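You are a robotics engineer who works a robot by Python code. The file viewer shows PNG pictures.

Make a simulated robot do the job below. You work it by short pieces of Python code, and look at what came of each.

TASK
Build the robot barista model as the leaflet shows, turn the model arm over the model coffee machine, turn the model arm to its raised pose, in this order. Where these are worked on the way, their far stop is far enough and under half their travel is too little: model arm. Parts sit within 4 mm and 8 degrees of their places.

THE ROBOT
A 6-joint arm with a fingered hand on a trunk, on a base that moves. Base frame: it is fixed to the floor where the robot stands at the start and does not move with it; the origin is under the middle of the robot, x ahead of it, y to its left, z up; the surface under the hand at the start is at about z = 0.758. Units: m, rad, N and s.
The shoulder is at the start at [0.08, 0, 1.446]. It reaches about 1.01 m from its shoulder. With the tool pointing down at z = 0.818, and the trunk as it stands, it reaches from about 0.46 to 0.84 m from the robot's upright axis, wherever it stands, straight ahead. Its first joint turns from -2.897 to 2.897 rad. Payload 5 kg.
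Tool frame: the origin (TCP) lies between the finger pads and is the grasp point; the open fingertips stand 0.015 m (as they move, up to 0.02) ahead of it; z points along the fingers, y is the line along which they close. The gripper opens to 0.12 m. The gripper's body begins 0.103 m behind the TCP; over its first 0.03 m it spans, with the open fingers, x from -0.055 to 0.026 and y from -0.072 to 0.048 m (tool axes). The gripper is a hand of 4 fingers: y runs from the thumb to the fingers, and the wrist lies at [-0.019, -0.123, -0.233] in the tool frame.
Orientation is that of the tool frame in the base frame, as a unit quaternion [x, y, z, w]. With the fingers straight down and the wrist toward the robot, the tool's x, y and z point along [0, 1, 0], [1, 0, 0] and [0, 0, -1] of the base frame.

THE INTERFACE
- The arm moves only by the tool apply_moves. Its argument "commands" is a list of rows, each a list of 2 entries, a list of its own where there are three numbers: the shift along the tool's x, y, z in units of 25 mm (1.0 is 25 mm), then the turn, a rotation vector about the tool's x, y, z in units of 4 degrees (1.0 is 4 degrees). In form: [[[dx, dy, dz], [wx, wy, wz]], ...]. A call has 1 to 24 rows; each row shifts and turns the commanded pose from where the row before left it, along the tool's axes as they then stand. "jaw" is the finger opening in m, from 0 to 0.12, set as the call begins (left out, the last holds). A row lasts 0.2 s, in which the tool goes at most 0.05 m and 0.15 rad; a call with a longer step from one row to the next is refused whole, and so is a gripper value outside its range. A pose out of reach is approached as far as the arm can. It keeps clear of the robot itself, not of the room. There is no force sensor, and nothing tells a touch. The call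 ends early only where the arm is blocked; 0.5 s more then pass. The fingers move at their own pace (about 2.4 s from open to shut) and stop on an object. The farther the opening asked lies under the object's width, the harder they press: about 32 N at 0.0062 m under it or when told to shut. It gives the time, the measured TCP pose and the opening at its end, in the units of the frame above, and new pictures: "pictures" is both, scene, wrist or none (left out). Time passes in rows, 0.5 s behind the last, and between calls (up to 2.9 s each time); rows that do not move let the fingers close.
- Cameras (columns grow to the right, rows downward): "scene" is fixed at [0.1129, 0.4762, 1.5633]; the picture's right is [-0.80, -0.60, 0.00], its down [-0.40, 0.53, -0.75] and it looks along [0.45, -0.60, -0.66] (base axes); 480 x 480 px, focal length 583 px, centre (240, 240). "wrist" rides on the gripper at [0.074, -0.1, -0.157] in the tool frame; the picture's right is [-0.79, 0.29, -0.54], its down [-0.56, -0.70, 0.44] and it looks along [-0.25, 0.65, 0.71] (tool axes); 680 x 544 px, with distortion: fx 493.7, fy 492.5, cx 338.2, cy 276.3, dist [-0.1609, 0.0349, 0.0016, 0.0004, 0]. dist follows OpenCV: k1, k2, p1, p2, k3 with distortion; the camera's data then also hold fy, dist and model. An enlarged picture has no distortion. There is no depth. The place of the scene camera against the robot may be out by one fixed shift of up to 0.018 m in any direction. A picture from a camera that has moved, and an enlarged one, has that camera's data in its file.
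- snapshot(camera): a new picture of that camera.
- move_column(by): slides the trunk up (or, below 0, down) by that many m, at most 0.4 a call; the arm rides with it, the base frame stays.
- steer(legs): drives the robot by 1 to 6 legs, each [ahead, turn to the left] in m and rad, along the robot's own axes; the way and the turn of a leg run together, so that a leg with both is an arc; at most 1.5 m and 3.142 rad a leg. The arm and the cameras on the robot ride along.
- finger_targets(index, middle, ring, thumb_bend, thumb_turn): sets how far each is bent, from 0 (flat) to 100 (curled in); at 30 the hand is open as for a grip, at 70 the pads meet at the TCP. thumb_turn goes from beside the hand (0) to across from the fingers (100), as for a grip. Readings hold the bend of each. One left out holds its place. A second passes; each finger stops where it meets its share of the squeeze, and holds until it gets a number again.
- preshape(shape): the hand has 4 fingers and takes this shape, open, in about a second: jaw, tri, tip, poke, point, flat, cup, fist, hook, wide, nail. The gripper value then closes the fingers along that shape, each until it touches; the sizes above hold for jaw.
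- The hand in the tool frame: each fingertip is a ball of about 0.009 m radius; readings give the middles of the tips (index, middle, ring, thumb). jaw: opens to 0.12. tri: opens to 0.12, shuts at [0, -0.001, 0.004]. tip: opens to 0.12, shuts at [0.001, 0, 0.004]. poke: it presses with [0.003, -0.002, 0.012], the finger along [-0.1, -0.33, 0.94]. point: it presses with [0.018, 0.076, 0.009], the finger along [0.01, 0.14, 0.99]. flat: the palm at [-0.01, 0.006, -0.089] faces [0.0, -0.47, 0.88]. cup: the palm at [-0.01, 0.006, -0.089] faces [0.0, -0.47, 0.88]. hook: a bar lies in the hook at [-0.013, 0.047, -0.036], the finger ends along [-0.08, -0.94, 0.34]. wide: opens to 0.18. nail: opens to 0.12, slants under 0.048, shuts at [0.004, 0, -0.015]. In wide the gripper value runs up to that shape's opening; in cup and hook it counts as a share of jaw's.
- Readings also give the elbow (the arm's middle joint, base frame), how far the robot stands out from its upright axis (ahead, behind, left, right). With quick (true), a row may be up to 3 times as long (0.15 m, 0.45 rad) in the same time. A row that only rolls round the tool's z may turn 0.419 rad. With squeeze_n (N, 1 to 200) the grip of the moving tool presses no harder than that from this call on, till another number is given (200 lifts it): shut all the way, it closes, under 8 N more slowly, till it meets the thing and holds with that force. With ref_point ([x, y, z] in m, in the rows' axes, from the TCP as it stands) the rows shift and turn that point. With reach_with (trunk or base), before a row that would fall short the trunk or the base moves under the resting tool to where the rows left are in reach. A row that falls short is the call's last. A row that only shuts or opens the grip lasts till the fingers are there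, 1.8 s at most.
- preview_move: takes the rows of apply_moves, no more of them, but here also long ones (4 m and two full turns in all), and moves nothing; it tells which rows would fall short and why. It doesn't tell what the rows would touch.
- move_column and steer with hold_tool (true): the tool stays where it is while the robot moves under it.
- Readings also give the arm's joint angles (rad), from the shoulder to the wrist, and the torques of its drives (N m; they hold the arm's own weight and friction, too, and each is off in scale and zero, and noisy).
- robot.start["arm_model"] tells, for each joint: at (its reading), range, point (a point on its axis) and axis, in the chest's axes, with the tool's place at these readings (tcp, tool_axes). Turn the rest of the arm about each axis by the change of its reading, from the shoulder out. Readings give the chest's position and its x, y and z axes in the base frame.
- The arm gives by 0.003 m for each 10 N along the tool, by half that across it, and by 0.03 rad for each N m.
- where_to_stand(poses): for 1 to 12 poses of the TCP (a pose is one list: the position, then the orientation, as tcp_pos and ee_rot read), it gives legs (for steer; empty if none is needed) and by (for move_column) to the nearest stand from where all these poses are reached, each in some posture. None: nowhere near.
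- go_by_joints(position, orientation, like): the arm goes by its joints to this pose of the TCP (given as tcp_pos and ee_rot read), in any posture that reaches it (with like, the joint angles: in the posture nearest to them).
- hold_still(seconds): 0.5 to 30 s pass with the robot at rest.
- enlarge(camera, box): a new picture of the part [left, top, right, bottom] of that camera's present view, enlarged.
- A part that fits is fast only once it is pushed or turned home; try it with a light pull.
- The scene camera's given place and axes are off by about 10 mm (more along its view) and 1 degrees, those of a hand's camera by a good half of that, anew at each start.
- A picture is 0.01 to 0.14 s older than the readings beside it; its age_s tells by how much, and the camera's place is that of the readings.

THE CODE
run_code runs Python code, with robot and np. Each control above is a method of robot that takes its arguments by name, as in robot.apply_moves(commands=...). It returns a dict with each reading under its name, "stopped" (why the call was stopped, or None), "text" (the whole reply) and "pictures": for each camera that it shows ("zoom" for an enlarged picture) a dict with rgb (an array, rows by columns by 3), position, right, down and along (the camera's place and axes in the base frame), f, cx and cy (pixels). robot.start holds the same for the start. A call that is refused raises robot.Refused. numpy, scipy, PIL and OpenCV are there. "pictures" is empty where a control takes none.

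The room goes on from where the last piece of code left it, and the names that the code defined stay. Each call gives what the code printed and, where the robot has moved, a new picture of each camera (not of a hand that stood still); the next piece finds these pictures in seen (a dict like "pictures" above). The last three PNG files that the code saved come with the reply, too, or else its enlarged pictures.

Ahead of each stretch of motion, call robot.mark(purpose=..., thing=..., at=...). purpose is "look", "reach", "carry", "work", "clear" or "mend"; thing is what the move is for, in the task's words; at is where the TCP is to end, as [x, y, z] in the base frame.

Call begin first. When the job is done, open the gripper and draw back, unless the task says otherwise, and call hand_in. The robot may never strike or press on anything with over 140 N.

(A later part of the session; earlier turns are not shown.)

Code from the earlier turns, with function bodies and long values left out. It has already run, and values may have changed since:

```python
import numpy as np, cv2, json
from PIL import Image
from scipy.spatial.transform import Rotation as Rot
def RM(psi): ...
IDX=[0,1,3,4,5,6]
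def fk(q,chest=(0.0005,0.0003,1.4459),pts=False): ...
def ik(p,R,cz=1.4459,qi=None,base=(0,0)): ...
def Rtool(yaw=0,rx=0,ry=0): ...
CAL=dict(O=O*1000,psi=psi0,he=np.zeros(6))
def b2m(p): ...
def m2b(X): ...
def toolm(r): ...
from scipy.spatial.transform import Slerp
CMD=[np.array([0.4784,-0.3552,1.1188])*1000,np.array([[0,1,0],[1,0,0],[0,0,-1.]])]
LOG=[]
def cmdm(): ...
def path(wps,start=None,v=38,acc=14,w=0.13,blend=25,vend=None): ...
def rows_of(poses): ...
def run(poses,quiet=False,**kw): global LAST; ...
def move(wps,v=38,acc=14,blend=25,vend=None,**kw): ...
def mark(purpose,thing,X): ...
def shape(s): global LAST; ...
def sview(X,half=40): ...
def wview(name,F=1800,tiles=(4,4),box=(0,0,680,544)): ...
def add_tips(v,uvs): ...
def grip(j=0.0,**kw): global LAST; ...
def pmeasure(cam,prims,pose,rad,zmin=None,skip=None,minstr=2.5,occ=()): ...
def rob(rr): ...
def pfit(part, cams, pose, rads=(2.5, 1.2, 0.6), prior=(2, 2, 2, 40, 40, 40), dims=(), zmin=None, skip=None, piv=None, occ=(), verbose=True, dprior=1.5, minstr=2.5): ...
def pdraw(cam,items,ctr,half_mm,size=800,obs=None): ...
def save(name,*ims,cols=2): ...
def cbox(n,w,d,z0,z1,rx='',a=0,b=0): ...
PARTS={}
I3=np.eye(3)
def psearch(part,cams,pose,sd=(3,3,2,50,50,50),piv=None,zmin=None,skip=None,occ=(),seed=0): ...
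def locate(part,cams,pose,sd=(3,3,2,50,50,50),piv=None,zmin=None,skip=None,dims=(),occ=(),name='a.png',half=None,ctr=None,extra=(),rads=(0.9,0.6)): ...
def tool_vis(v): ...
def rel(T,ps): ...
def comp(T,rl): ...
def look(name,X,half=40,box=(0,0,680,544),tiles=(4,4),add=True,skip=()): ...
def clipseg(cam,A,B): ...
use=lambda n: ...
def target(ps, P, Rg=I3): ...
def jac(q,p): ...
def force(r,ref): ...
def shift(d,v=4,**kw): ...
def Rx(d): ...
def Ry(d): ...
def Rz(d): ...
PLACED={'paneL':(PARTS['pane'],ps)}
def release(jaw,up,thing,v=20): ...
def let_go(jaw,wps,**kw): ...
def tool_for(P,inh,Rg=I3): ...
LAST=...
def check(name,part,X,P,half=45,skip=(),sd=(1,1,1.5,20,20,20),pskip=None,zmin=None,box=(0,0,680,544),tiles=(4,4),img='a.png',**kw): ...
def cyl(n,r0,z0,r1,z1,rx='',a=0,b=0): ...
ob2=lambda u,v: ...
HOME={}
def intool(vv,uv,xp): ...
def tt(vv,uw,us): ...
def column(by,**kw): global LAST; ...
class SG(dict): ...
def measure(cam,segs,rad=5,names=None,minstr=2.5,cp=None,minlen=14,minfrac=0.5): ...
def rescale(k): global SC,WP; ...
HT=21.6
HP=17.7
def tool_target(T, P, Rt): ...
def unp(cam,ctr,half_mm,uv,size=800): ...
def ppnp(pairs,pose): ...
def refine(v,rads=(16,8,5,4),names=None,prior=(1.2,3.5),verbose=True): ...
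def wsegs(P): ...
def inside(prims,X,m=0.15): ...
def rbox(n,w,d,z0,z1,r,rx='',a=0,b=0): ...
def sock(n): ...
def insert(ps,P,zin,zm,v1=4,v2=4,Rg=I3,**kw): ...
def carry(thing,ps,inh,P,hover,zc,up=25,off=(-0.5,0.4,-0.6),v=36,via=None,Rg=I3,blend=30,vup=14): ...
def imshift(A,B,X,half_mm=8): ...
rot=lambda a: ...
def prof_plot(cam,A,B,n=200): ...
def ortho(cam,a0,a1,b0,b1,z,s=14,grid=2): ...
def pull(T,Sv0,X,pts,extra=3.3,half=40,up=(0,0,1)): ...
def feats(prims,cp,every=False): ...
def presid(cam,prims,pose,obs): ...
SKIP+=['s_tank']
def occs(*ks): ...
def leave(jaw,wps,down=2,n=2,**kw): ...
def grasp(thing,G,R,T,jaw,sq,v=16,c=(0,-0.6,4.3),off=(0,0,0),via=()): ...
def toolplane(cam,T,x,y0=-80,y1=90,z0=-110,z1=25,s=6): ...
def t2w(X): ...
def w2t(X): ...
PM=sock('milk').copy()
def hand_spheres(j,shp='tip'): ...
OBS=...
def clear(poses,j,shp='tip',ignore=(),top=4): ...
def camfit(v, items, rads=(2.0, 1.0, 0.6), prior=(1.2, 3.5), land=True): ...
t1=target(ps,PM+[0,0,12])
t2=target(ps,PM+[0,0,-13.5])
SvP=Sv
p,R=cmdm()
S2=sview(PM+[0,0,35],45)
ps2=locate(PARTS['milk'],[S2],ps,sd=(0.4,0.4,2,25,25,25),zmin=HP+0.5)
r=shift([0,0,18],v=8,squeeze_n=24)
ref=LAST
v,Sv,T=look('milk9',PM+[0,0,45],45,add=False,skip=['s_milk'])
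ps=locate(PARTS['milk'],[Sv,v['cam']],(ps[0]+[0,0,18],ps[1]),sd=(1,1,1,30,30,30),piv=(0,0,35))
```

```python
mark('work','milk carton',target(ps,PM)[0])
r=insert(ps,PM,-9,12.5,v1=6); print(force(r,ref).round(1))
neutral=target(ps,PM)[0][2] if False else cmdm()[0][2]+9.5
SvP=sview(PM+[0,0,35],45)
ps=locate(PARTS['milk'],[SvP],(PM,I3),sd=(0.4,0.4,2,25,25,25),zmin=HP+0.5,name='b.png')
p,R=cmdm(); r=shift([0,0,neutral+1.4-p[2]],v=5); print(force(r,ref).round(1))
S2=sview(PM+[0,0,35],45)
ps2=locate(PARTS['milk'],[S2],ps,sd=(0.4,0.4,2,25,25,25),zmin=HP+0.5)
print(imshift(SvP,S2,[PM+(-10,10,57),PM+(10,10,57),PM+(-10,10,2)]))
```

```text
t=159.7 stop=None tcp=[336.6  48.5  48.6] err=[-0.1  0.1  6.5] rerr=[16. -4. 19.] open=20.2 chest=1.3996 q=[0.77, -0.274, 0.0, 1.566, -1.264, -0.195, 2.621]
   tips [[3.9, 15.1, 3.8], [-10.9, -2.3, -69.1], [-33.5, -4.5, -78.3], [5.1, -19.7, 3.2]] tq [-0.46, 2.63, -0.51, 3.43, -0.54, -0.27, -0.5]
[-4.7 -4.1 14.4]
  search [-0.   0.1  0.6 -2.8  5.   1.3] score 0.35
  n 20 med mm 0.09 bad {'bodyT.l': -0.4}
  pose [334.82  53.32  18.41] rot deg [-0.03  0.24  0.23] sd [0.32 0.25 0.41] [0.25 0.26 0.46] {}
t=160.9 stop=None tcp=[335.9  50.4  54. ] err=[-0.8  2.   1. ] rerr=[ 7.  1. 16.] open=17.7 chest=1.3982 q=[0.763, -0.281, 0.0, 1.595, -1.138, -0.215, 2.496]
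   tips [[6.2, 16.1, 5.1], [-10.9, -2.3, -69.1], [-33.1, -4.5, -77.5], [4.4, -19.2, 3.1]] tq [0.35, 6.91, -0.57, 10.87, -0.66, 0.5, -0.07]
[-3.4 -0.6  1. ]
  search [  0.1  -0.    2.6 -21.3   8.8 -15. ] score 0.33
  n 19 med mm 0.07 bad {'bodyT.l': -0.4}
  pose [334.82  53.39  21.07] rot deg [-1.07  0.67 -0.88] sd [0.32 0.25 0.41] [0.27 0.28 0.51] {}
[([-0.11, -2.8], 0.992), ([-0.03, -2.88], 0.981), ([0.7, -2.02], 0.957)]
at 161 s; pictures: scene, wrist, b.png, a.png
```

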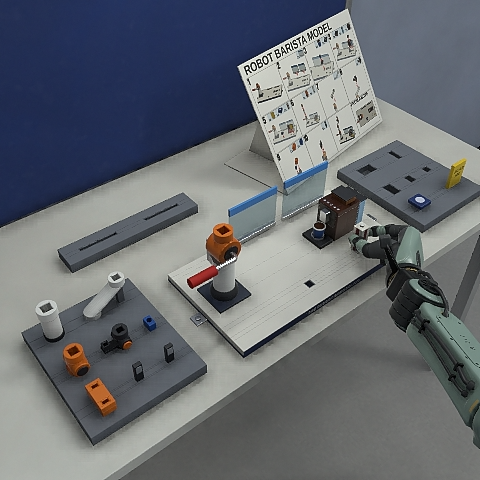

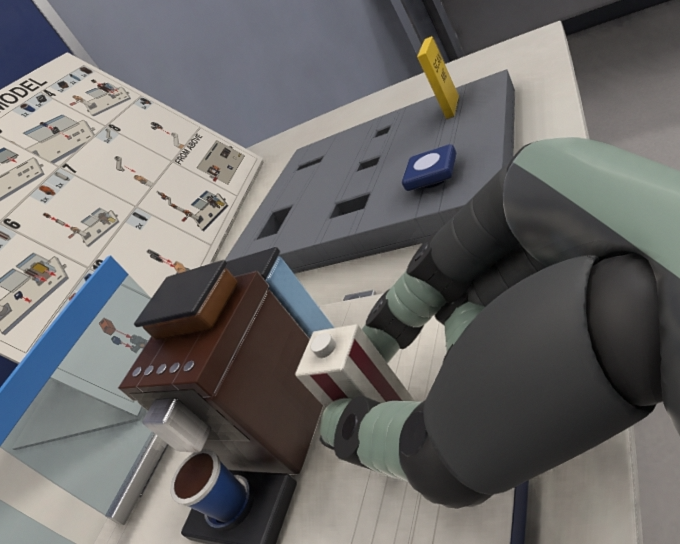

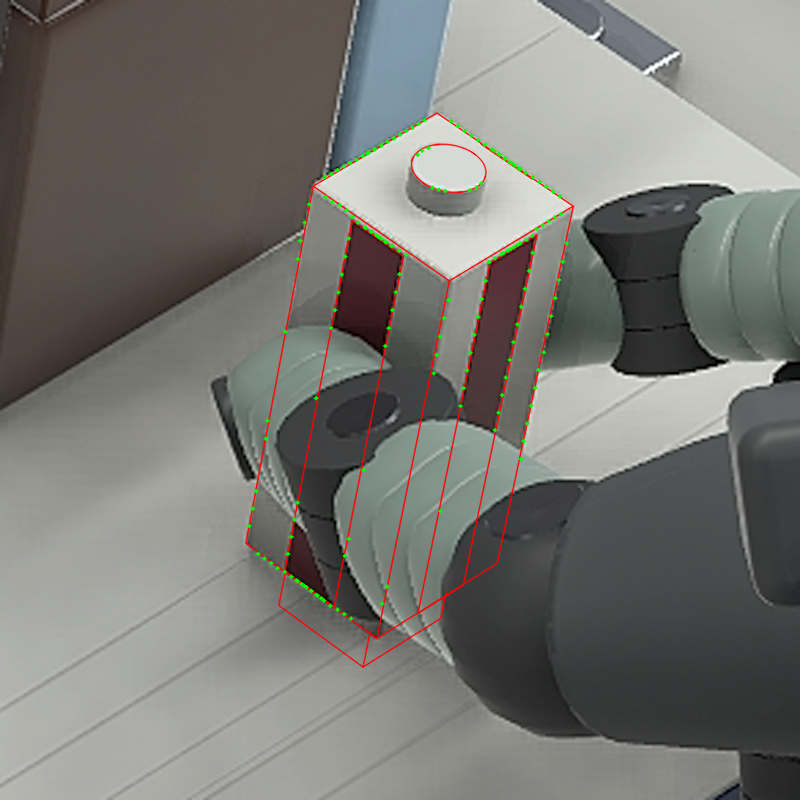

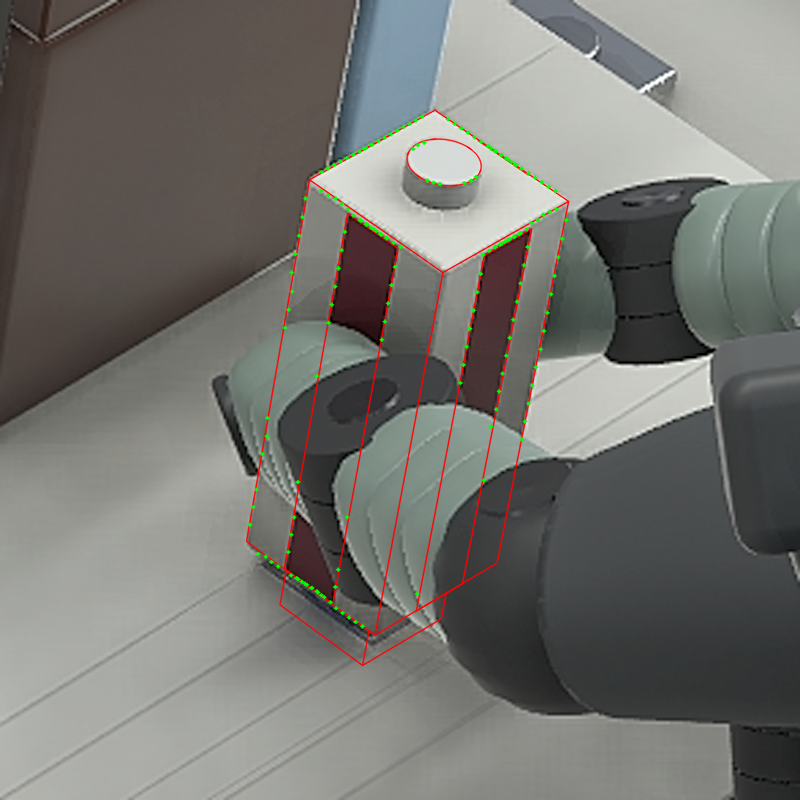

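```python
for c0_,R_,r_ in LOG:
    if 8<r_['clock']<112:
        pm_=b2m(c0_/1000); pr_=b2m(np.array(r_['tcp_pos']))
        print(r_['clock'],pm_.round(1),(pr_-pm_).round(1),round(r_['opening']*1000,1),r_['shape'],r_['joint torques'][1],r_['joint torques'][3])
print(PLACED['drip'][1][0],np.degrees(Rot.from_matrix(PLACED['drip'][1][1]).as_rotvec()),PARTS['drip']['d'])
```

```text
11.0 [193.8 213.9 127.8] [1.3 0.3 2.3] 0.1 tri 19.98 10.79
11.7 [195.  215.  119.5] [1.7 0.1 1.5] 0.1 tri 18.6 10.61
13.0 [193.7 214.8 104.6] [2.6 0.2 5.5] 0.1 tri 15.48 7.7
13.8 [194.2 214.8  99.6] [2.2 0.1 7.4] 0.1 tri 11.91 4.59
14.8 [194.2 214.8 109.9] [ 1.3  0.2 -1.4] 0.1 tri 19.29 10.21
18.8 [ 89.4 392.4 113. ] [ 0.5 -0.7  0.7] 27.7 tri 28.49 10.22
20.7 [ 89.4 392.4 113. ] [ 0.1 -0.7  0.8] 1.6 tri 28.47 10.05
24.8 [333.5 215.7 123.4] [1.1 0.5 0.9] 0.2 tri 22.47 10.88
25.5 [334.4 216.  120.8] [ 1.3 -1.3  1.1] 1.1 tri 21.98 10.34
26.2 [333.6 215.5 119.3] [ 2.1  0.3 -0.3] 1.1 tri 21.84 10.07
28.6 [335.2 216.1 120.8] [ 0.6 -0.2  0.5] 1.0 tri 21.34 10.81
29.4 [335.5 215.7 110.2] [0.2 0.3 0.1] 1.0 tri 20.7 9.95
30.3 [335.5 215.7 100.7] [ 0.4 -0.3  9. ] 0.0 tri 13.17 3.48
31.2 [335.5 215.7 112.7] [ 0.4  0.8 -2.9] 0.0 tri 21.65 11.71
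36.1 [537.6 140.6 215. ] [1.  0.2 1.4] 30.2 tri 25.38 8.92
38.5 [537.6 140.6  70. ] [ 1.2 -0.2  0.9] 30.2 tri 25.26 9.47
39.9 [537.  140.3  33. ] [0.6 0.9 4.8] 45.3 tri 20.6 7.09
40.4 [537.6 140.6  34.5] [ 2.5 -0.3  3.3] 44.4 tri 22.77 8.08
41.5 [537.6 140.6  34.5] [ 2.3 -0.7  1.4] 33.8 tri 23.95 8.03
42.8 [537.6 140.6  60.5] [-0.3 -0.3  0.1] 21.9 tri 25.75 9.52
46.1 [303.1 125.   48.8] [-0.1  2.5  1.2] 17.6 tri 21.17 9.25
47.2 [304.  124.   35.1] [0.2 1.3 2. ] 17.0 tri 18.7 7.99
48.0 [304.  124.   27.1] [ 0.8 -0.4  8.9] 17.1 tri 13.27 3.87
49.0 [304.  124.   38.6] [1.1 0.4 1.1] 16.7 tri 21.15 8.81
49.6 [304.  124.   41.6] [1.1 0.6 1.7] 16.7 tri 20.72 9.49
51.0 [303.  124.   26.3] [ 1.6  1.7 10.3] 17.2 tri 10.83 2.5
52.1 [303.9 124.   37.9] [0.4 0.1 1.1] 16.0 tri 20.01 8.6
71.9 [595.8  67.8  68. ] [ 0.9 -1.4  0.7] 44.7 tri 24.09 9.51
73.0 [595.1  69.3  44.3] [ 0.6 -0.1  1.1] 35.9 tri 23.88 9.97
74.9 [595.1  69.3  44.3] [ 0.6 -0.2  1.3] 15.5 tri 24.41 9.83
78.0 [289.  123.7  58. ] [ 0.2  0.2 -0.5] 14.0 tri 15.24 9.36
79.2 [290.3 123.8  40.4] [-0.4  0.4  8. ] 13.4 tri 9.27 3.77
80.1 [290.3 123.8  51.9] [-0.9 -0.1  1.6] 13.2 tri 16.09 9.8
80.7 [290.9 124.4  55.9] [-0.7  0.7  1.3] 13.2 tri 15.97 10.07
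82.1 [290.9 124.4  33.9] [-0.8  0.4 14.8] 12.2 tri 6.28 0.78
83.2 [290.9 124.4  49.8] [ 0.3 -0.9  2.3] 11.6 tri 15.94 9.73
84.0 [292.3 122.1  48.1] [-0.7  0.6  2.2] 12.7 tri 15.1 9.49
84.9 [290.1 123.9  45.9] [-0.2 -1.2  1.8] 13.8 tri 13.62 8.46
87.2 [290.1 123.9  90.9] [-0.2  1.1  1.3] 40.4 tri 16.53 9.51
90.0 [552.  226.5 122. ] [0.5 0.3 1.2] 69.4 tri 28.44 10.09
91.3 [553.8 226.1  84. ] [ 0.2 -1.   1.5] 66.3 tri 28.25 10.14
92.8 [553.8 226.1  84. ] [ 0.3 -0.8  1.6] 46.1 tri 28.6 9.97
95.9 [344.1 126.8  95.3] [-0.6 -0.6  0.5] 45.9 tri 18.91 9.82
97.4 [344.7 126.7  71.8] [-0.3 -1.   8.8] 46.2 tri 10.75 4.01
98.0 [344.7 126.7  83.1] [-0.5 -0.  -1.4] 46.0 tri 20.89 12.7
102.5 [600.5 141.5  62. ] [ 0.3 -0.1  1. ] 64.4 tri 27.56 10.1
103.5 [600.9 140.5  37. ] [ 0.  -0.1  2. ] 51.2 tri 28.8 9.57
104.6 [600.9 140.5  37. ] [-0.3  0.2  2. ] 39.0 tri 27.8 9.83
107.9 [353.  127.1 123. ] [0.5 1.1 1.5] 36.2 tri 18.89 8.6
109.4 [352.7 125.9 100.4] [-0.1  1.   7.4] 33.9 tri 12.85 4.33
109.8 [352.7 125.9  96.9] [ 1.4  1.  11. ] 34.0 tri 10.67 2.21
110.8 [352.7 125.9 111. ] [ 0.6 -0.1 -0.9] 33.0 tri 19.94 10.18
[292.75 125.2   17.85] [0. 0. 0.] {'w': np.float64(35.72685095586788), 'd': np.float64(53.75439953499366), 'h': np.float64(8.750606511703776), 'ro': np.float64(12.982043157672079), 'ri': 10, 'rh': np.float64(12.881650702892518), 'pw': 20, 'pd': 32, 'ph': 10, 'r': np.float64(1.698467834900398), 'zi': 10}
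at 161 s; pictures: none, as the robot has not moved
```

```python
for c0_,R_,r_ in LOG[-12:]:
    q=np.array(r_['joint angles']); p_,Rr=fk(q)
    s=f"{r_['clock']} cmdz {b2m(c0_/1000)[2]:.1f} tq {np.array(r_['joint torques'])[IDX]}"
    print(s)
r_=[l[2] for l in LOG if l[2]['clock']==155.7][0]; q=np.array(r_['joint angles']); p_,Rr=fk(q)
for nm,x in [('pinch',(4,-2,4)),('ring pip',(-44,30,-44)),('ring dip',(-44,0,-43)),('palm',(-60,30,-85))]:
    print(nm,(jac(q,p_+Rr@np.array(x)/1000)@np.array([0,0,-26.])).round(2))
Sx=sview(PM+[0,-40,20],70); save('a.png',pdraw(Sx,[],PM+[10,-40,20],90))
print(np.array(LAST['fingertips'])*1000, [(toolm(LAST)[0]+toolm(LAST)[1]@np.array(t_)*1000).round(1) for t_ in LAST['fingertips']])
```

```text
143.7 cmdz 60.6 tq [ 0.01 17.37  8.79 -1.63 -0.1   0.07]
144.8 cmdz 34.1 tq [-0.02 18.38  8.62 -1.58 -0.27  0.12]
146.7 cmdz 34.1 tq [ 0.33 18.09  9.   -1.61 -0.04  0.06]
150.3 cmdz 72.1 tq [ 0.37  5.83 10.26 -0.57  1.7  -0.06]
152.1 cmdz 44.8 tq [-0.35  1.42  2.95 -0.46 -0.48 -0.64]
153.1 cmdz 56.1 tq [ 0.84  6.66 10.77 -0.88  0.76 -0.08]
154.0 cmdz 63.5 tq [-0.04  6.46 10.28 -0.91  1.15 -0.01]
155.7 cmdz 38.0 tq [-0.26 -3.37 -3.31 -0.16 -1.53 -1.04]
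156.8 cmdz 55.3 tq [ 0.68  7.1  10.72 -0.72  0.79 -0.09]
157.8 cmdz 73.3 tq [ 0.53  6.16 10.4  -0.78  1.21 -0.02]
159.7 cmdz 42.0 tq [-0.46  2.63  3.43 -0.54 -0.27 -0.5 ]
160.9 cmdz 52.9 tq [ 0.35  6.91 10.87 -0.66  0.5  -0.07]
pinch [ -0.   -13.   -14.88   0.42  -2.35  -1.24]
ring pip [  0.   -11.84 -13.71   1.82  -1.57   0.36]
ring dip [  0.   -11.53 -13.41   1.13  -1.63  -0.21]
palm [  0.   -10.8  -12.68   2.28  -1.07   1.05]
[[  6.2  16.1   5.1]
 [-10.9  -2.3 -69.1]
 [-33.1  -4.5 -77.5]
 [  4.4 -19.2   3.1]] [array([352.2,  57.2,  57.5]), array([332. , -16.8,  73.2]), array([329.4, -33.7,  56.6]), array([316.8,  55.5,  56.6])]
at 161 s; pictures: a.png
```

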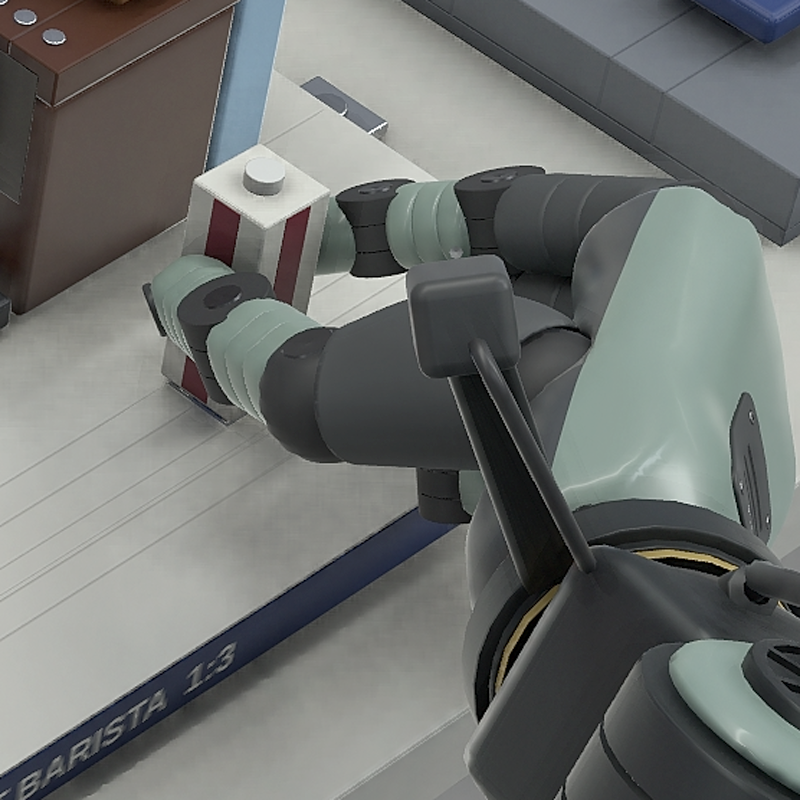

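```python
ps=ps2; offz=cmdm()[0][2]-ps[0][2]; print(offz)
PMs=PM+[0,0,0.7]
t1=target(ps,PMs+[0,0,21]); t2=target(ps,PMs+[0,0,11.5]); t3=target(ps,PMs+[0,0,-10])
mark('mend','milk carton',target(ps,PMs)[0])
p,R=cmdm()
r=run(path([(p+[0,0,9],R),t1],v=8,blend=3,vend=2)+path([(*t2,6),(*t3,4)],start=t1,v=4,blend=1,vend=2))
SvP=sview(PM+[0,0,35],45)
ps=locate(PARTS['milk'],[SvP],(PM,I3),sd=(0.4,0.4,2,25,25,25),zmin=HP+0.5,name='b.png')
def gauge(tq_free,r=None):
    r=r or LAST; q=np.array(r['joint angles']); J=jac(q,fk(q)[0]); return round(float((r['joint torques'][3]-tq_free)/J[2,2]),1)
print('pull N',gauge(10.55))
mark('work','milk carton',target(ps,PMs)[0])
r=shift([0,0,8.6],v=5); print('pull N',gauge(10.55))
S2=sview(PM+[0,0,35],45)
ps2=locate(PARTS['milk'],[S2],ps,sd=(0.4,0.4,2,25,25,25),zmin=HP+0.5)
print(imshift(SvP,S2,[PM+(-10,10,57),PM+(10,10,57),PM+(-10,10,2)]))
```

```text
31.85609760517912
t=163.6 stop=None tcp=[336.   47.7  46.6] err=[-0.5  0.   6.4] rerr=[15. -7. 17.] open=18.7 chest=1.3989 q=[0.784, -0.272, 0.0, 1.539, -1.503, -0.162, 2.852]
   tips [[5.8, 15.3, 5.0], [-10.9, -2.3, -69.1], [-33.1, -4.5, -77.5], [6.9, -18.8, 2.8]] tq [0.67, 2.66, -0.18, 2.84, -0.69, -0.12, -0.61]
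  search [  0.    0.1   0.8   1.1   0.8 -11.3] score 0.37
  n 20 med mm 0.08 bad {'bodyT.l': -0.4}
  pose [334.83  53.35  18.35] rot deg [ 0.01  0.12 -0.41] sd [0.32 0.25 0.41] [0.25 0.26 0.48] {}
pull N -13.6
t=164.4 stop=None tcp=[335.8  46.9  47.5] err=[-0.7 -0.8 -1.3] rerr=[ 4.  6. 15.] open=18.1 chest=1.3993 q=[0.782, -0.278, 0.0, 1.562, -1.326, -0.171, 2.679]
   tips [[7.1, 14.7, 4.6], [-10.9, -2.3, -69.1], [-33.1, -4.5, -77.5], [5.9, -18.8, 3.0]] tq [0.06, 9.97, -0.29, 13.73, -0.74, 0.66, 0.13]
pull N 5.6
  search [ 0.  -0.  -0.   1.  -8.8  0.6] score 0.36
  n 20 med mm 0.09 bad {'bodyT.f': -0.4, 'bodyT.l': -0.4}
  pose [334.76  53.33  18.41] rot deg [ 0.21 -0.35 -0.23] sd [0.32 0.25 0.41] [0.24 0.25 0.46] {}
[([-0.22, 0.37], 0.999), ([-0.26, 0.27], 0.998), ([0.2, 0.07], 0.985)]
at 164 s; pictures: scene, wrist, b.png, a.png
```

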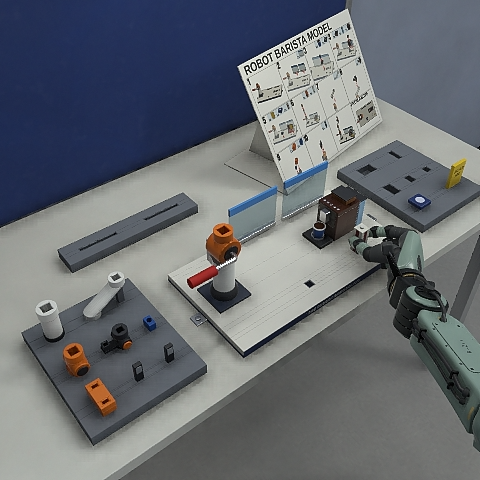

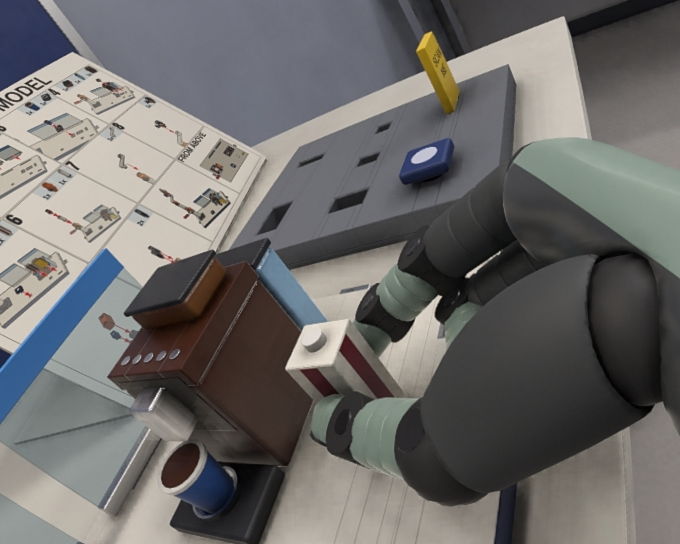

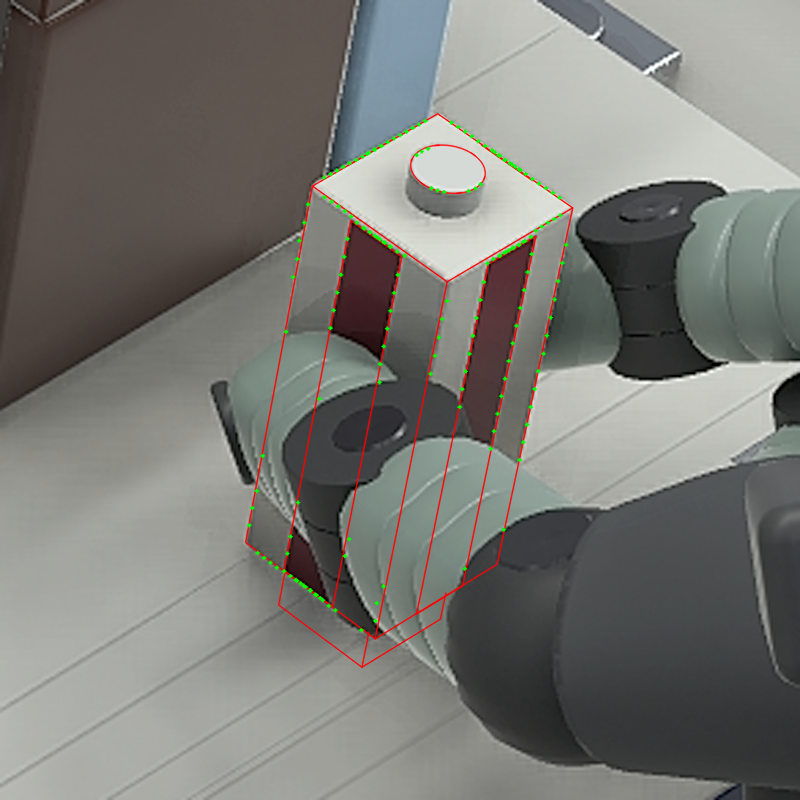

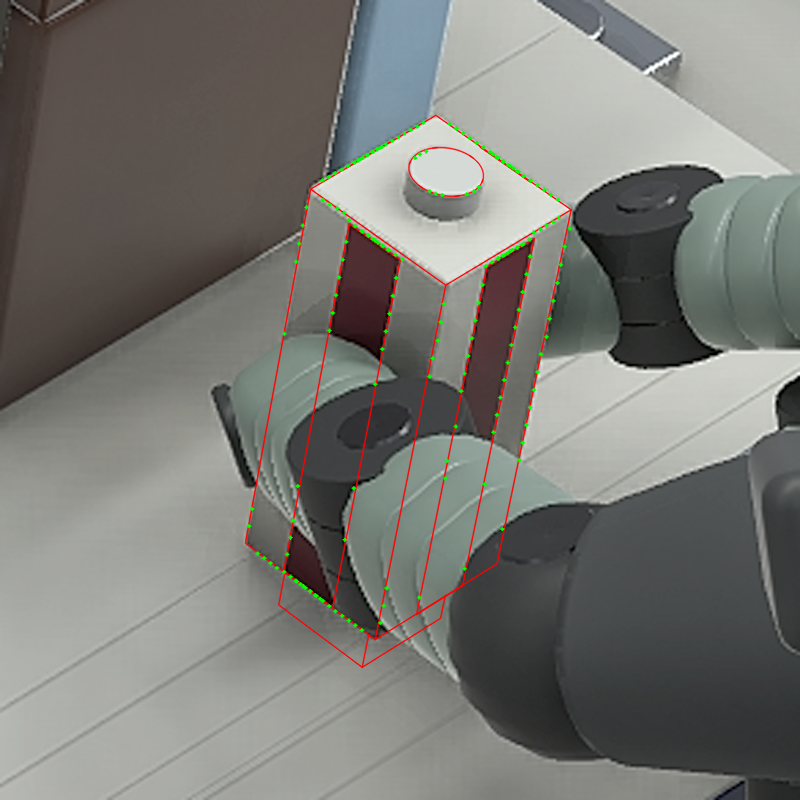

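```python
PLACED['milk']=(PARTS['milk'],(PM+[0,0,0.7],I3)); SKIP+=['s_milk']
OBS['milk']=(323.8,346,42.2,64.3,17,80); OBS['menuT']=(636,680,61,69.5,21,83.5); OBS['padT']=(519,556,47,83.5,21,38)
p,R=cmdm()
RMN=Ry(-10)@Rtool(0,-1)
q=np.array(LAST['joint angles'])
for X in [(657,66,74),(657,66,105),(396,34,70),(537,66,38),(195,46,34)]:
    qq,e=ik(m2b(X),RM(CAL['psi'])@RMN,1.399,np.array([1,0.5,0,1.2,0.4,-1.2,-0.9])); print(X,qq.round(2),round(e*1000,1))
p0_=p-[0,0,2.4]
Rm=Slerp([0,1],Rot.from_matrix([R,RMN]))([0.2,0.85]).as_matrix()
wL=path([(p0_+[0,-1,22],R,14),(p0_+[8,-3,62],Rm[0]),((560,55,135),Rm[1])],start=(p0_,R),blend=18)
clear(wL,42,top=5)
print(robot.preview_move(commands=rows_of(wL[:24]))['text'],len(wL))
```

```text
(657, 66, 74) [ 1.3   0.73  0.    0.73  0.57 -1.03 -1.29] 0.0
(657, 66, 105) [ 1.3   0.71  0.    0.86  0.54 -1.13 -1.23] 0.0
(396, 34, 70) [ 1.04  0.07  0.    1.75  0.37 -1.24 -0.86] 0.0
(537, 66, 38) [ 1.18  0.4   0.    1.2   0.48 -1.1  -1.1 ] 0.0
(195, 46, 34) [ 0.53 -0.17  0.    1.89  0.04 -1.04 -0.35] 0.0
  clearance [('milk', (4.7, 'thumb', 3)), ('plate', (17.6, 'ring', 0)), ('table', (34.6, 'ring', 0)), ('mach', (34.7, 'index', 4)), ('tank', (37.3, 'index', 3))] rows 17
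every row is in reach
fingertips at the last pose, as now bent (base frame): [[0.403, -0.566, 0.874], [0.37, -0.57, 0.944], [0.356, -0.588, 0.953], [0.372, -0.553, 0.87]] 17
at 164 s; pictures: scene, wrist
```

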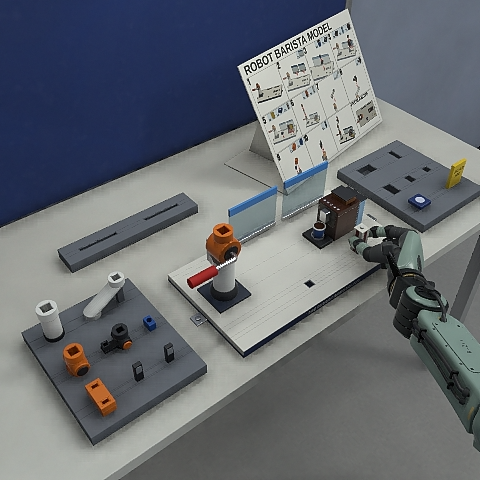

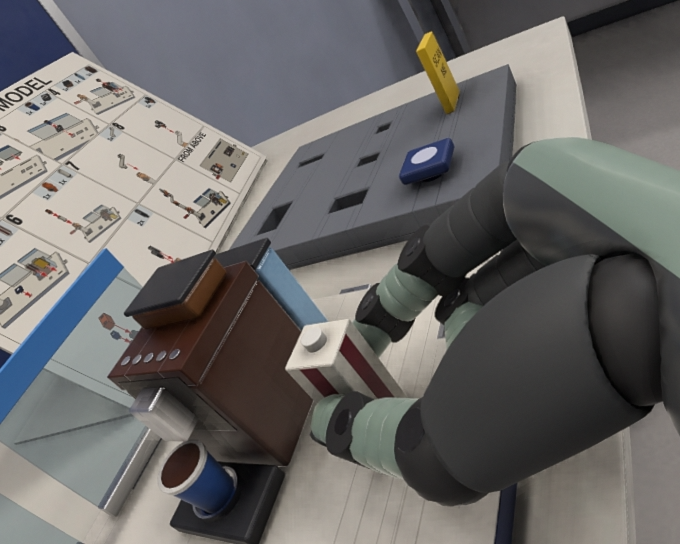

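```python
pre=np.array([HOME['menu'][0]-1,HOME['menu'][1]+1,108.])
Rm=Slerp([0,1],Rot.from_matrix([R,RMN]))([0.18,0.9]).as_matrix()
wL=path([(p0_+[0,-1,24],R,16),(p0_+[3,-3,68],Rm[0]),((625,62,128),Rm[1]),(pre,RMN,20)],start=(p0_,R),blend=18)
clear(wL,50,top=4)
mark('clear','milk carton',p0_+[3,-3,68])
mark('reach','yellow SCAN ME board',pre-[0,0,35])
run([(p0_,R)]*2+wL,jaw=0.05)
shape('tri')
ps,T,v,Sv=check('menu0',PARTS['menu'],HOME['menu']+[0,0,35],(HOME['menu'],I3),sd=(1.5,1.5,0.5,10,10,10),zmin=HT+0.5)
S4=sview(PM+[0,0,35],45); print('milk vs pulled',imshift(S2,S4,[PM+(-10,10,57),PM+(0,0,61)]))
psm=locate(PARTS['milk'],[S4],PLACED['milk'][1],sd=(0.4,0.4,2,25,25,25),zmin=HP+0.5,name='b.png')
```

```text
clearance [('milk', (11.4, 'thumb', 2)), ('plate', (18.9, 'ring', 0)), ('menuT', (26.6, 'thumb', 18)), ('mach', (35.0, 'index', 3))] rows 19
t=169.7 stop=None tcp=[656.9  70.9 109.9] err=[0.2 4.6 1.9] rerr=[ 4.  2. 17.] open=49.7 chest=1.3996 q=[1.293, 0.717, 0.0, 0.857, 0.548, -1.138, -1.239]
   tips [[0.8, 34.5, 5.0], [-11.4, -4.2, -55.3], [-33.7, -9.0, -65.7], [0.6, -35.4, 3.3]] tq [-0.63, 26.88, -0.77, 9.97, 0.88, 0.75, 0.09]
t=170.6 stop=None tcp=[656.8  70.9 109.6] err=[0.1 4.7 1.6] rerr=[ 4.  2. 17.] open=110.9 chest=1.3996 q=[1.293, 0.717, 0.0, 0.857, 0.548, -1.136, -1.237]
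   tips [[10.4, 67.0, 4.4], [-11.9, 63.7, 5.3], [-33.7, -9.0, -65.7], [-0.2, -69.9, 2.3]] tq [0.24, 27.12, -0.62, 10.53, 1.01, 0.75, 0.11]
menu0 n 25 med 0.09 bad {} dp [-1.21  0.57 -0.2 ] dr [ 1.4 -0.7 -1.8] sd [0.13 0.07 0.09 0.34 0.44 0.25]
  tool vis [656.    69.99 109.26] vs cmd [-0.67  3.72  1.26] [ 4.9  0.2 16.5]
  search [ 0.   0.   0.3  2.5 -6.5  3.5] score 0.58
  n 8 med mm 0.07 bad {}
  n 8 med mm 0.13 bad {}
  pose [657.92  65.26  21.92] rot deg [ 0.05 -0.43  0.19] sd [0.2  0.13 0.22] [0.1  0.14 0.14] {}
milk vs pulled [([0.04, 0.04], 0.993), ([0.06, -0.01], 0.99)]
  search [-0.1  0.1 -0.   1.6 -4.9 -2.3] score 0.58
  n 22 med mm 0.08 bad {'bodyT.f': -0.4, 'bodyT.l': -0.4}
  pose [334.78  53.32  18.33] rot deg [ 0.18 -0.3  -0.16] sd [0.32 0.24 0.39] [0.18 0.24 0.45] {}
at 183 s; pictures: scene, wrist, a.png, b.png
```

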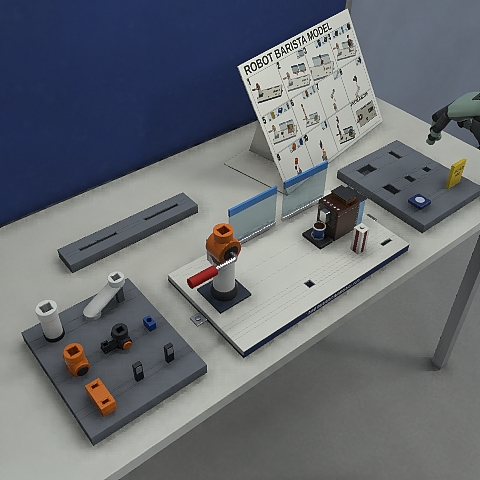

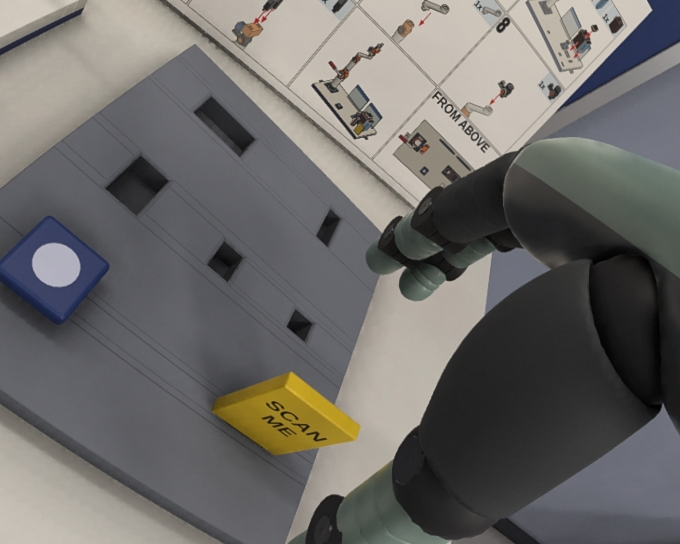

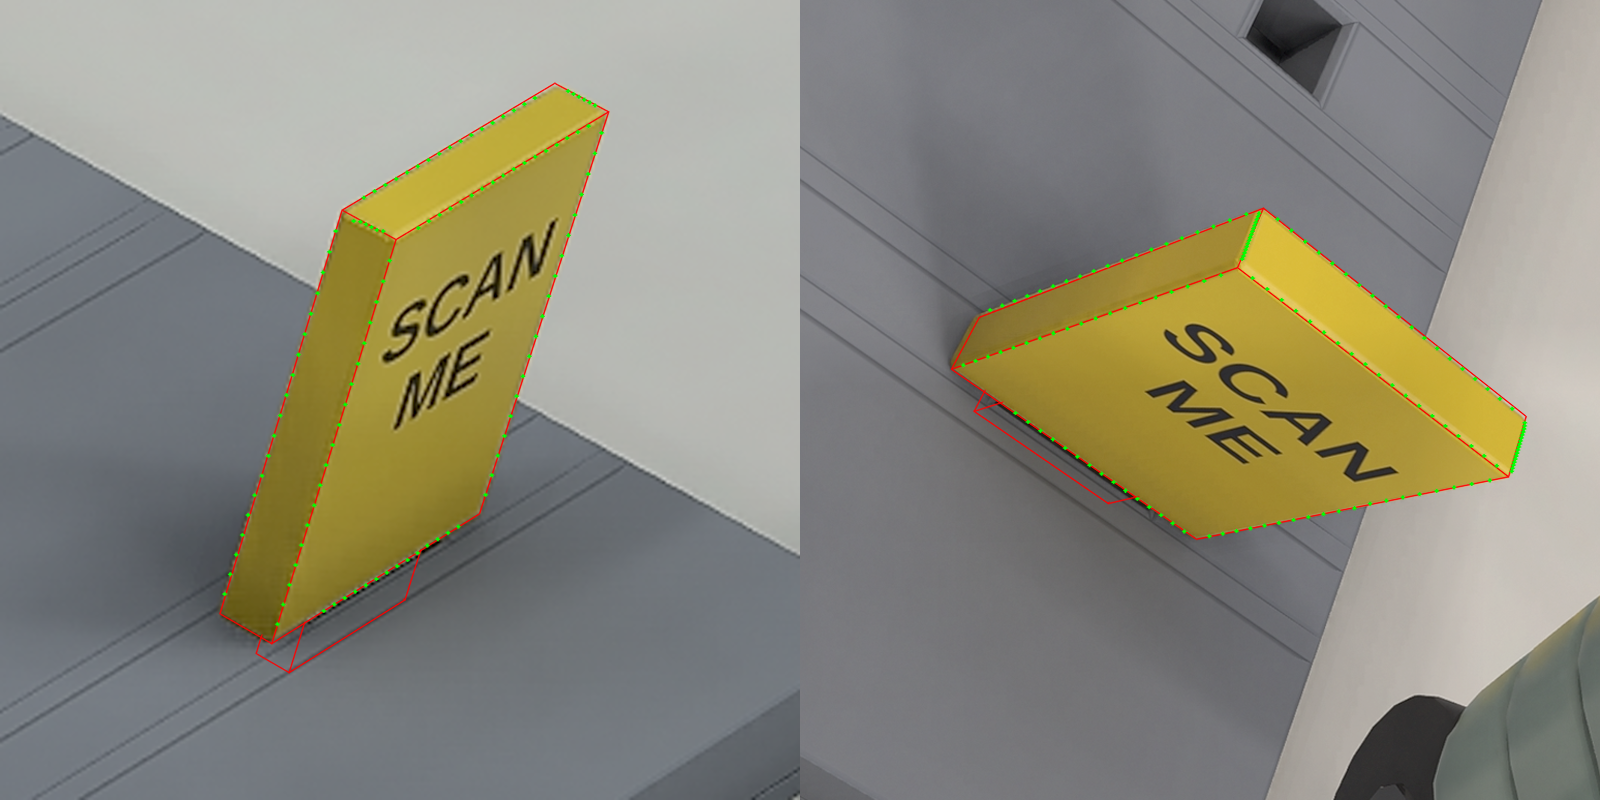

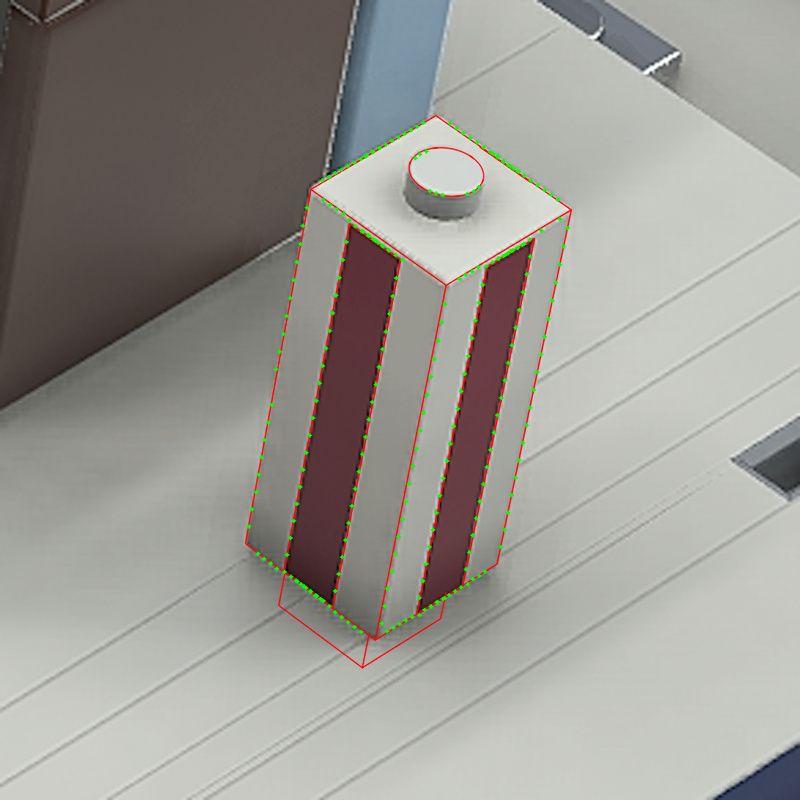

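```python
def resync(T,dp=(-0.5,-0.4,1.2),dr=(1,-0.5,1.5)):
    CMD[0]=m2b(T[0]-np.array(dp))*1000; CMD[1]=RM(CAL['psi'])@Rot.from_rotvec(-np.array(dr)/1000).as_matrix()@T[1]
resync(T)
HOME['menu']=np.array([657.75,65.26,21.7])
G=np.array([657.7,65.26,21.7+47]); pt,Rt=tool_target(T,G-RMN@np.array([0,-1,4.0]),RMN); mark('reach','yellow SCAN ME board',pt)
move([(pt,Rt)],v=7,jaw=0.024)
r=grip(0.0,squeeze_n=14)
ps,T,v,Sv=check('menu1',PARTS['menu'],HOME['menu']+[0,0,35],ps,sd=(1,1,0.5,20,10,20),zmin=HT+0.5)
INH=rel(T,ps); print([(ps[1].T@(T[0]+T[1]@np.array(LAST['fingertips'][i])*1000-ps[0])).round(1) for i in (0,1,3)])
```

```text
t=185.3 stop=None tcp=[658.2  68.3  73.1] err=[0.7 1.7 1.6] rerr=[ 8.  3. -1.] open=29.9 chest=1.3996 q=[1.297, 0.738, 0.0, 0.709, 0.578, -1.023, -1.299]
   tips [[11.3, 22.5, 5.4], [-12.5, 24.6, 5.0], [-33.7, -9.0, -65.7], [0.0, -26.0, 3.7]] tq [-0.1, 27.02, -0.7, 9.98, 0.83, 0.61, 0.12]
t=187.2 stop=None tcp=[658.   68.3  72.9] err=[0.5 1.8 1.4] rerr=[ 8.  3. -1.] open=3.0 chest=1.3996 q=[1.297, 0.738, 0.0, 0.709, 0.578, -1.023, -1.299]
   tips [[11.4, 9.1, 5.2], [-11.3, 9.5, 4.4], [-33.6, -8.0, -72.8], [0.2, -11.5, 3.3]] tq [0.31, 27.77, -0.86, 9.69, 0.82, 0.59, 0.02]
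menu1 n 22 med 0.08 bad {} dp [-1.38  0.92 -1.09] dr [ 0.3  0.3 -0.4] sd [0.12 0.05 0.09 0.32 0.41 0.24]
  tool vis [657.4   67.21  72.5 ] vs cmd [-0.1   0.62  1.04] [5.3 2.6 0.4]
  search [-0.3  0.1  0.4 -9.   0.5 32.2] score 0.39
  n 9 med mm 0.13 bad {'bodyT.l': -0.7}
  n 7 med mm 0.1 bad {}
  pose [657.45  65.26  22.38] rot deg [-0.67 -0.35  2.31] sd [0.14 0.13 0.23] [0.13 0.11 0.22] {}
[array([-9.7, 11.1, 43.4]), array([12.6, 10.5, 48. ]), array([  0.2, -10. ,  46.5])]
at 187 s; pictures: scene, wrist, a.png
```

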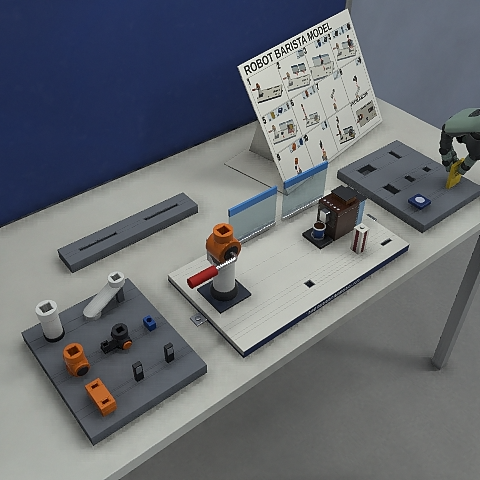

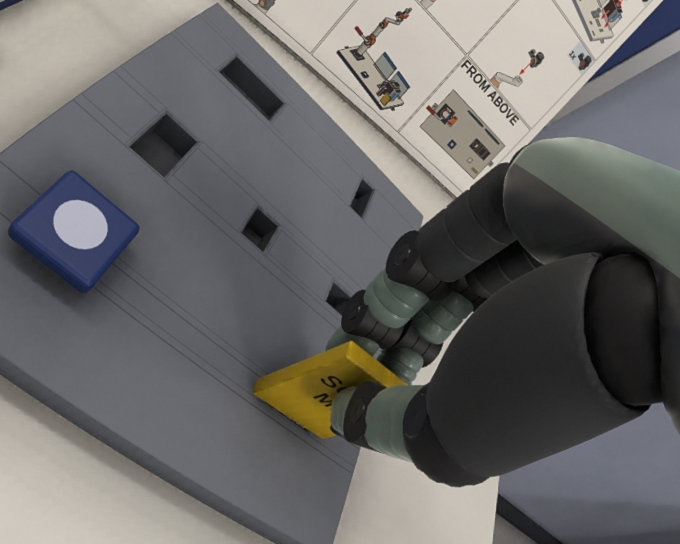

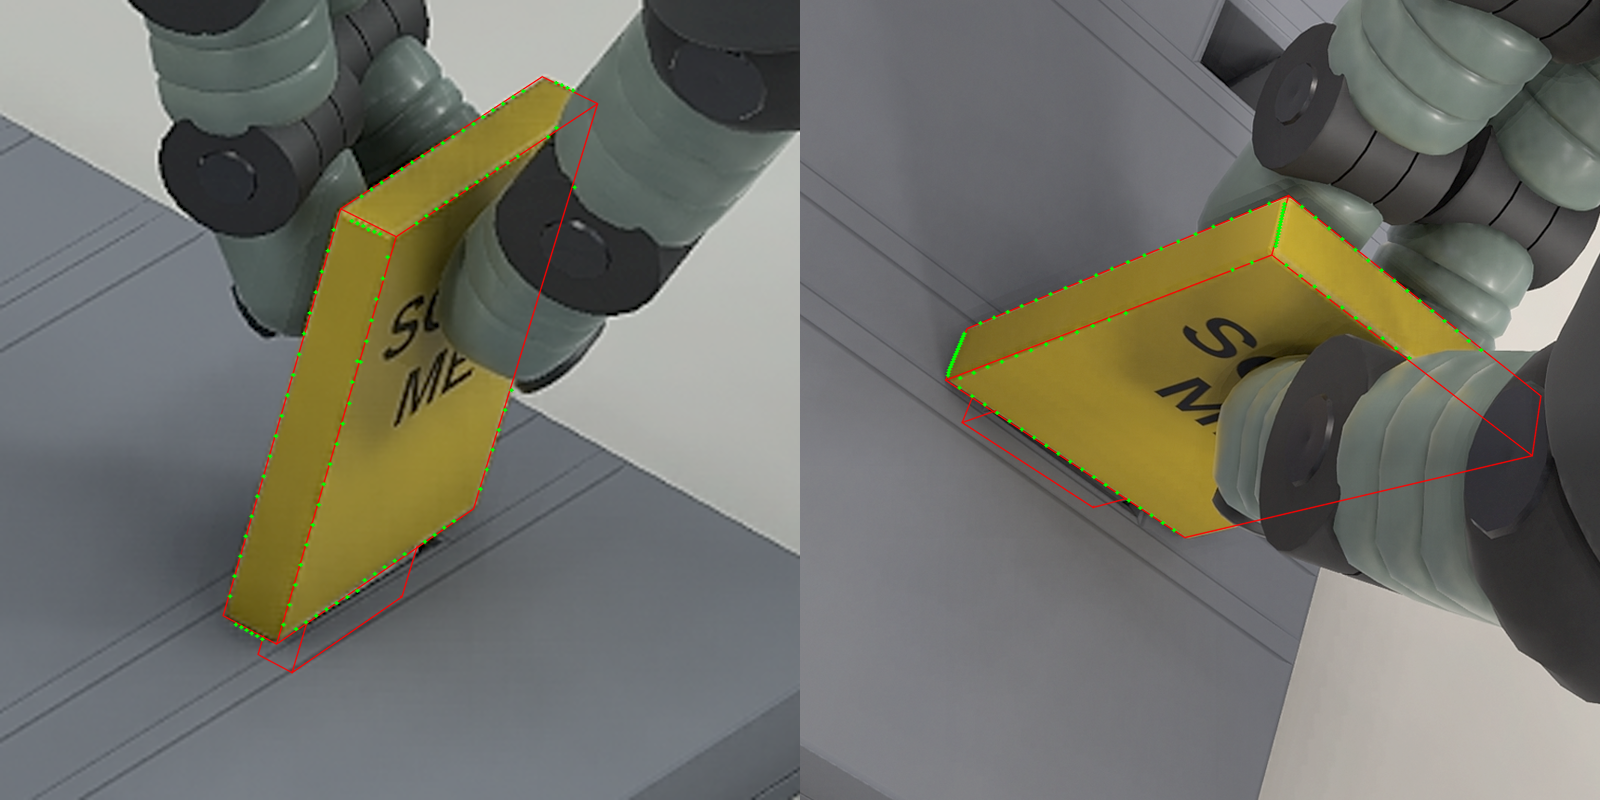

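```python
Sx=sview(sock('menu'),30); Image.fromarray(ortho(Sx,374,420,22,45,HP,22)).save('b.png')
PN=sock('menu').copy(); PN[0]=396.8
pt,Rt=tool_for(PN,INH); del OBS['menuT']; clear([(pt,Rt)],4,'tri'); clear([(pt,Rt)],22,'tri')
r=carry('yellow SCAN ME board',ps,INH,PN,16,zc=112,up=22,vup=12,off=(0.3,0.3,-1))
ref=LAST
v,Sv,T=look('menu2',PN+[0,0,45],45,add=False,skip=['s_menu'])
ps=locate(PARTS['menu'],[Sv,v['cam']],comp(T,INH),sd=(1,1,1,40,40,40),piv=(0,0,46))
print(rel(T,ps)[0],INH[0])
```

```text
clearance [('mach', (26.4, 'index', 0)), ('milk', (28.7, 'index', 0)), ('tank', (29.1, 'index', 0)), ('hop', (30.1, 'index', 0))] rows 1
  clearance [('mach', (19.9, 'index', 0)), ('tank', (21.9, 'index', 0)), ('hop', (24.2, 'index', 0)), ('milk', (29.1, 'index', 0))] rows 1
t=190.5 stop=None tcp=[397.2  36.4  84.8] err=[-0.3  1.5  1.9] rerr=[6. 3. 9.] open=2.8 chest=1.3996 q=[1.04, 0.068, 0.0, 1.782, 0.365, -1.248, -0.815]
   tips [[11.4, 9.1, 5.2], [-11.3, 9.5, 4.4], [-33.2, -4.6, -76.9], [0.2, -11.5, 3.3]] tq [0.59, 15.38, -0.71, 9.88, 0.68, 1.21, 0.04]
menu2 n 25 med 0.42 bad {'plateT.b#2': 3.1, 'plateT.b#4': 3.3, 'qR.f#1': 1.8} dp [-0.13 -0.68 -1.74] dr [ 4.5 -1.4  0.7] sd [0.11 0.09 0.13 0.53 0.17 0.27]
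  tool vis [397.33  35.77  82.96] vs cmd [-0.09  0.83  0.13] [9.4 0.2 6.9]
  search [  0.2   0.4  -0.2 -14.9 -14.   -4.1] score 0.42
  n 13 med mm 0.11 bad {'bodyT.l': -0.5}
  n 11 med mm 0.02 bad {}
  pose [397.64  34.54  32.49] rot deg [-0.49 -0.28  0.51] sd [0.19 0.2  0.28] [0.1  0.09 0.18] {}
[ 7.9113 -3.3651 49.7565] [ 8.4931 -3.0215 49.338 ]
at 190 s; pictures: scene, wrist, b.png, a.png
```

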